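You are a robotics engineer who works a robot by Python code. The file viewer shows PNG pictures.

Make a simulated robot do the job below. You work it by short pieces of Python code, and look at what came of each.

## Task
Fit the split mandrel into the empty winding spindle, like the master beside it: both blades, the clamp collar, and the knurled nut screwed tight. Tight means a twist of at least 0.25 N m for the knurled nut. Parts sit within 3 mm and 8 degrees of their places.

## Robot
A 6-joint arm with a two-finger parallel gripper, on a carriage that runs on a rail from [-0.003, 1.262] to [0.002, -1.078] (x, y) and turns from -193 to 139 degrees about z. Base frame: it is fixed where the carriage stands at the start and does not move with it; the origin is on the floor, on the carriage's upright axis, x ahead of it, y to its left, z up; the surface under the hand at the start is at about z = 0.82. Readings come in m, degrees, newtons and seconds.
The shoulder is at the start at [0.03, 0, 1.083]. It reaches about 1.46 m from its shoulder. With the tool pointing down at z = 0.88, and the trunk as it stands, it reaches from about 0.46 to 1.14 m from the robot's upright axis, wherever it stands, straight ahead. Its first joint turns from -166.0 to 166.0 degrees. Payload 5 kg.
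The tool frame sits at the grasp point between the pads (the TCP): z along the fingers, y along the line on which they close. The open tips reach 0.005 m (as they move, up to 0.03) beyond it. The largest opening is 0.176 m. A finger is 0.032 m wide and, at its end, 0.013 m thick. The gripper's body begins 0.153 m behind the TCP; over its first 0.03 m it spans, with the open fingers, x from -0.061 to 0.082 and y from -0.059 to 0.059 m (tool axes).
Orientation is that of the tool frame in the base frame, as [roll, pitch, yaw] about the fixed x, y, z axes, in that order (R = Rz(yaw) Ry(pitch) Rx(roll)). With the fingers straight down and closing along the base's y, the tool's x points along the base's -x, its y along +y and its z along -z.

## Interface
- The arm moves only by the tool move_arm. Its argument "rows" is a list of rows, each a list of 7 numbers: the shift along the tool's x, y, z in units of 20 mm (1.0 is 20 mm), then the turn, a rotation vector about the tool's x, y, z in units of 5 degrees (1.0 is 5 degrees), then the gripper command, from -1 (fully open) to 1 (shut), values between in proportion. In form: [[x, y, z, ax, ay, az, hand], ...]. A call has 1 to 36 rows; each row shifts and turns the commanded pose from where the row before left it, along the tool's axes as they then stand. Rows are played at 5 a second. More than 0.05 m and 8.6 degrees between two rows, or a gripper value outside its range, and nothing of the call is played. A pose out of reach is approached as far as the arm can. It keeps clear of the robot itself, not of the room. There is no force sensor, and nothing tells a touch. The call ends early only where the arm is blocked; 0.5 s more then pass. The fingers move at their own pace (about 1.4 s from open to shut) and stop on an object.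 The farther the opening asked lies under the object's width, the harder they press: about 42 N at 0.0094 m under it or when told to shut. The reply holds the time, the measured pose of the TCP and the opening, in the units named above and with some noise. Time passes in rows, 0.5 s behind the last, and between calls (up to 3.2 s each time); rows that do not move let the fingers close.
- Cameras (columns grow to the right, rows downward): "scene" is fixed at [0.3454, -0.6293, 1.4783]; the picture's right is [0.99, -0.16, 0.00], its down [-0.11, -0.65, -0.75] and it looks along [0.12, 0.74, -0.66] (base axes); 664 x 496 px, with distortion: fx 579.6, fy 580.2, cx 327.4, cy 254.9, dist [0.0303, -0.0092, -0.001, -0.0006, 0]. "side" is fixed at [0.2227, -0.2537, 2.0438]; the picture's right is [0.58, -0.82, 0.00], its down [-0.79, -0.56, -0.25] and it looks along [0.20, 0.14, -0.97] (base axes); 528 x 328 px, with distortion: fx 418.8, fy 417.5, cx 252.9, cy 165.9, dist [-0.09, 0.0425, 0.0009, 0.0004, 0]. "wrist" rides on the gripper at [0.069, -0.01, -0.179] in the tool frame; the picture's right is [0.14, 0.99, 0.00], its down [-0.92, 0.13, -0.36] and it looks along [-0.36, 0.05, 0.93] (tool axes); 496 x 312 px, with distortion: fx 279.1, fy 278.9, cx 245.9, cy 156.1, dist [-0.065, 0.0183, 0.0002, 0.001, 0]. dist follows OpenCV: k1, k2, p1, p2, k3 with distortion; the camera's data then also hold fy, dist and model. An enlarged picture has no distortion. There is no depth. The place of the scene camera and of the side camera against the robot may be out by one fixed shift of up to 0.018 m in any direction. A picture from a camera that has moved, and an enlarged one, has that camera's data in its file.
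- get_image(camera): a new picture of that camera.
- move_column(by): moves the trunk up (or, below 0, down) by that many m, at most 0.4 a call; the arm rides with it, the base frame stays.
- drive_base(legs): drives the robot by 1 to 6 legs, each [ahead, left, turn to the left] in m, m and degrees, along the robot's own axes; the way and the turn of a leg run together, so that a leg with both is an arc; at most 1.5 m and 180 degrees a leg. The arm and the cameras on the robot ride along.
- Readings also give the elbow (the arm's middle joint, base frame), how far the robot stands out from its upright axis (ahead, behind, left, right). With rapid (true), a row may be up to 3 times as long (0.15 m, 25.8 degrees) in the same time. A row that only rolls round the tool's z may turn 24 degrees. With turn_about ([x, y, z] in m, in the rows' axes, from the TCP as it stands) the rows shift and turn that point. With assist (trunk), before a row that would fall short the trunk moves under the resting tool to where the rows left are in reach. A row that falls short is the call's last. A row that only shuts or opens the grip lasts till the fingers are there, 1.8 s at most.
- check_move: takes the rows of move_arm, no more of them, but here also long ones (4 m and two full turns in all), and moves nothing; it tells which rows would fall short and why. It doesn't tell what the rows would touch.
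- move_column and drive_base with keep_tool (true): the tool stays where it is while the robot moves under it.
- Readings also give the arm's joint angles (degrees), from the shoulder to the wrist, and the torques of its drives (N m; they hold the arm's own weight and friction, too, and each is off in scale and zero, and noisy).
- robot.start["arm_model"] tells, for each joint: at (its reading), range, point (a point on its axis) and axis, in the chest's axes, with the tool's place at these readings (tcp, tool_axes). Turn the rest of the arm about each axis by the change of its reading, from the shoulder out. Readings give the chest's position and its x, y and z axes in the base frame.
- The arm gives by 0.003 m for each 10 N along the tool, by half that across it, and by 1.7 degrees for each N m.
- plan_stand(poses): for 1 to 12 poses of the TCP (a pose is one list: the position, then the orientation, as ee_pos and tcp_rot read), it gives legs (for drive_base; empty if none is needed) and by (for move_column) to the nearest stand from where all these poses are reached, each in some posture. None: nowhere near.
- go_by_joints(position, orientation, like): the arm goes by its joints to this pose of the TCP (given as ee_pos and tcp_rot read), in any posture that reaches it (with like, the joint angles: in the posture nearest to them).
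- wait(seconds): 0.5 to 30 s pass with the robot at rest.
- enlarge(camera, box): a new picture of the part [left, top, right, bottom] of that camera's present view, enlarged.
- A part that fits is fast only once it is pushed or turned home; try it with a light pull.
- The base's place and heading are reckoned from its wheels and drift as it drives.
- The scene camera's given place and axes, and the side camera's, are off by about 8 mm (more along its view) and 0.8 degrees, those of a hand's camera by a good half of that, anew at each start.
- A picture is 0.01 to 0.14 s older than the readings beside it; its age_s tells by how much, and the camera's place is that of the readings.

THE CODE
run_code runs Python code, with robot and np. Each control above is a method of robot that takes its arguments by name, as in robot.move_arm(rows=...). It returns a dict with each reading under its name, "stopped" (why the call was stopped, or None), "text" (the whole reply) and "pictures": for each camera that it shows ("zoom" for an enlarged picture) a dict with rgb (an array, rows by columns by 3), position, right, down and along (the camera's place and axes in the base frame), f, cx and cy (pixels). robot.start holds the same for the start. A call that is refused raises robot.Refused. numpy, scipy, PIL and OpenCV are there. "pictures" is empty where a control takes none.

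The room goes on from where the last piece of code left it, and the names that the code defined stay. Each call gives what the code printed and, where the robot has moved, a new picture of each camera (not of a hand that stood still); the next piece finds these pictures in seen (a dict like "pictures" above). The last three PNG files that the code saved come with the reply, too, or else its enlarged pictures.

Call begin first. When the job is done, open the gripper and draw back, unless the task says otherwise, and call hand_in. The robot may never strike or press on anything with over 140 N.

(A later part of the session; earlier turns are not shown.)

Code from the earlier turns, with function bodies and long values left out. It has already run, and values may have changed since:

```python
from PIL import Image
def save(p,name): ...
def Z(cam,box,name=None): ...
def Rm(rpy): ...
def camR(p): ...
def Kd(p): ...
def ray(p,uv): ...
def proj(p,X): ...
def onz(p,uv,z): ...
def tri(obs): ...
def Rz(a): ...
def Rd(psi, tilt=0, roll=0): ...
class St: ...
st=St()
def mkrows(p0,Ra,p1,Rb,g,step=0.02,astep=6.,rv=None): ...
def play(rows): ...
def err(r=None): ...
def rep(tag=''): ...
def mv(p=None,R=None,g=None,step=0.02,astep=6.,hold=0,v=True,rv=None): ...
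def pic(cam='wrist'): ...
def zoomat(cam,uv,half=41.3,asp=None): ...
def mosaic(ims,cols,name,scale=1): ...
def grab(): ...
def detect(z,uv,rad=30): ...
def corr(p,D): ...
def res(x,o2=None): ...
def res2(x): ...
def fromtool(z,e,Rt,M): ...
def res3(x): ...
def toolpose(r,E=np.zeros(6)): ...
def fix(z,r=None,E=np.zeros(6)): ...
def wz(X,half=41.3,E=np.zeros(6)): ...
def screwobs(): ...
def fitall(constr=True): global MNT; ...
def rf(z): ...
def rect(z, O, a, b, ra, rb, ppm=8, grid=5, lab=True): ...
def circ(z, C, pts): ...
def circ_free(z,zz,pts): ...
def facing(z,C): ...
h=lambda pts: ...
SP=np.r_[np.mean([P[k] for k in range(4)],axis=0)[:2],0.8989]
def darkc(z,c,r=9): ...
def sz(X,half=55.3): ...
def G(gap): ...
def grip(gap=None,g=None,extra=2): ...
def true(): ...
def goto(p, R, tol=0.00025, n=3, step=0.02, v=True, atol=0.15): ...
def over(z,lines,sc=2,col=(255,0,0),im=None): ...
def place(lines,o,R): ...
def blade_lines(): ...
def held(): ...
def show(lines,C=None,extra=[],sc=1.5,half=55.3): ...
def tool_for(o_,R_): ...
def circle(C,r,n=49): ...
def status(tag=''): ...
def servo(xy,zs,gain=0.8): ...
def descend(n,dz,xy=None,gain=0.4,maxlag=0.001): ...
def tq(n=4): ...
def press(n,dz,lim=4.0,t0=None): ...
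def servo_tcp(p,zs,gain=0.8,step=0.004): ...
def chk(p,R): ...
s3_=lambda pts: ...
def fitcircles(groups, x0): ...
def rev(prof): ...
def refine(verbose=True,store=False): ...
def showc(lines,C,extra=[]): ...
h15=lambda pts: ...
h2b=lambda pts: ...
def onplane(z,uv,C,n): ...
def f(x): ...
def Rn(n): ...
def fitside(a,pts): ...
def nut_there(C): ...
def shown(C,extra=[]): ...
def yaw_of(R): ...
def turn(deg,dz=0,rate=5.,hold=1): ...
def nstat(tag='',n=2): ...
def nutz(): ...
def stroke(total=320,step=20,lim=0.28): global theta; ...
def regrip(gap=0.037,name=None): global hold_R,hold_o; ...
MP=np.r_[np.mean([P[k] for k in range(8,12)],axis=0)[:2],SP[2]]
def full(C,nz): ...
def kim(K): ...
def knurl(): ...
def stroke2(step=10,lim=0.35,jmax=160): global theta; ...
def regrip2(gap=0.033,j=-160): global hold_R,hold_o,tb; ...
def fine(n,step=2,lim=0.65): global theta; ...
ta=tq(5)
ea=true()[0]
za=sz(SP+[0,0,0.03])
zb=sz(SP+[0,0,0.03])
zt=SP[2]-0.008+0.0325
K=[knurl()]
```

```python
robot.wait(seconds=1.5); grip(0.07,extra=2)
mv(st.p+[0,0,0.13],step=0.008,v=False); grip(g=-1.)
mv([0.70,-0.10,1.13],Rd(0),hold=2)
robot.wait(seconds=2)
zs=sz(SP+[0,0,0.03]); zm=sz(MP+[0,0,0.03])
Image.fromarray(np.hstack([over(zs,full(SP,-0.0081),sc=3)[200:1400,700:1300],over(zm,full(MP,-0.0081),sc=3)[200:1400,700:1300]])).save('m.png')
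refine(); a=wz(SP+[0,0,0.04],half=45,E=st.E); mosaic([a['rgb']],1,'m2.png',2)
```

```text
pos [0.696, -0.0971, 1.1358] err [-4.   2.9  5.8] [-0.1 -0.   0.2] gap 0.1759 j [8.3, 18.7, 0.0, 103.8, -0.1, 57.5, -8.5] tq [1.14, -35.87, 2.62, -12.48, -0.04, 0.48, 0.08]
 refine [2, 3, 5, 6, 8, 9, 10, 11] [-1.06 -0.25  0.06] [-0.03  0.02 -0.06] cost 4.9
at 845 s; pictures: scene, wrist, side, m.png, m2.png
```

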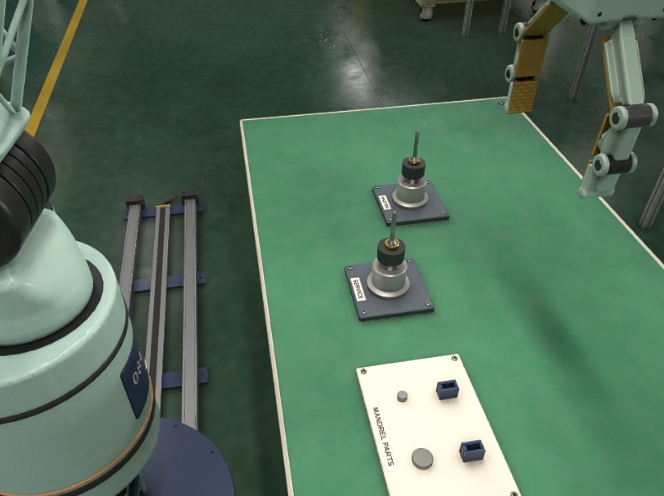

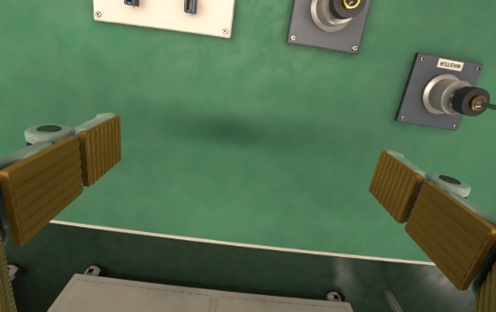

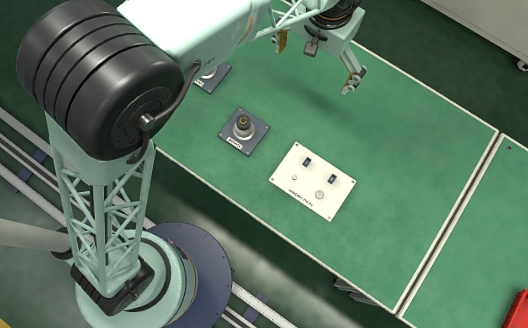

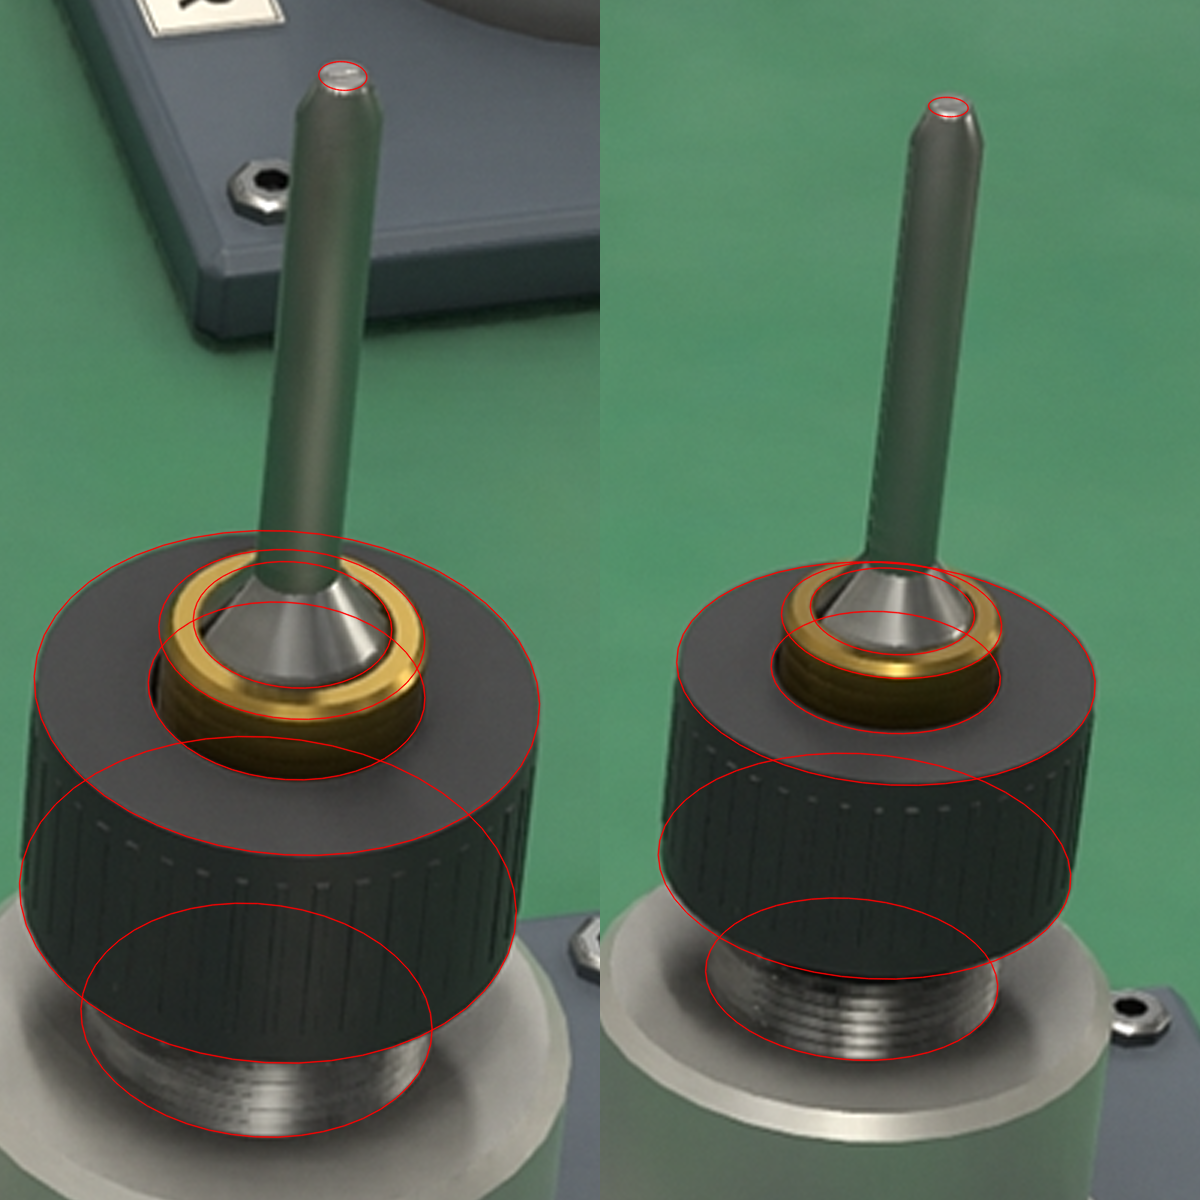

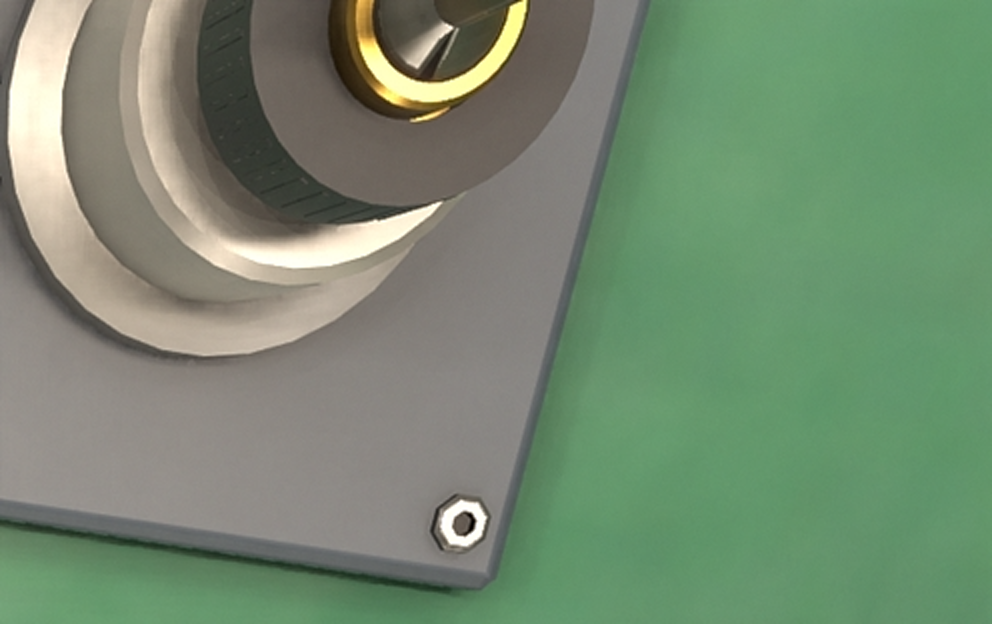

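Request:
hand_in()

```text
Handed in.
```

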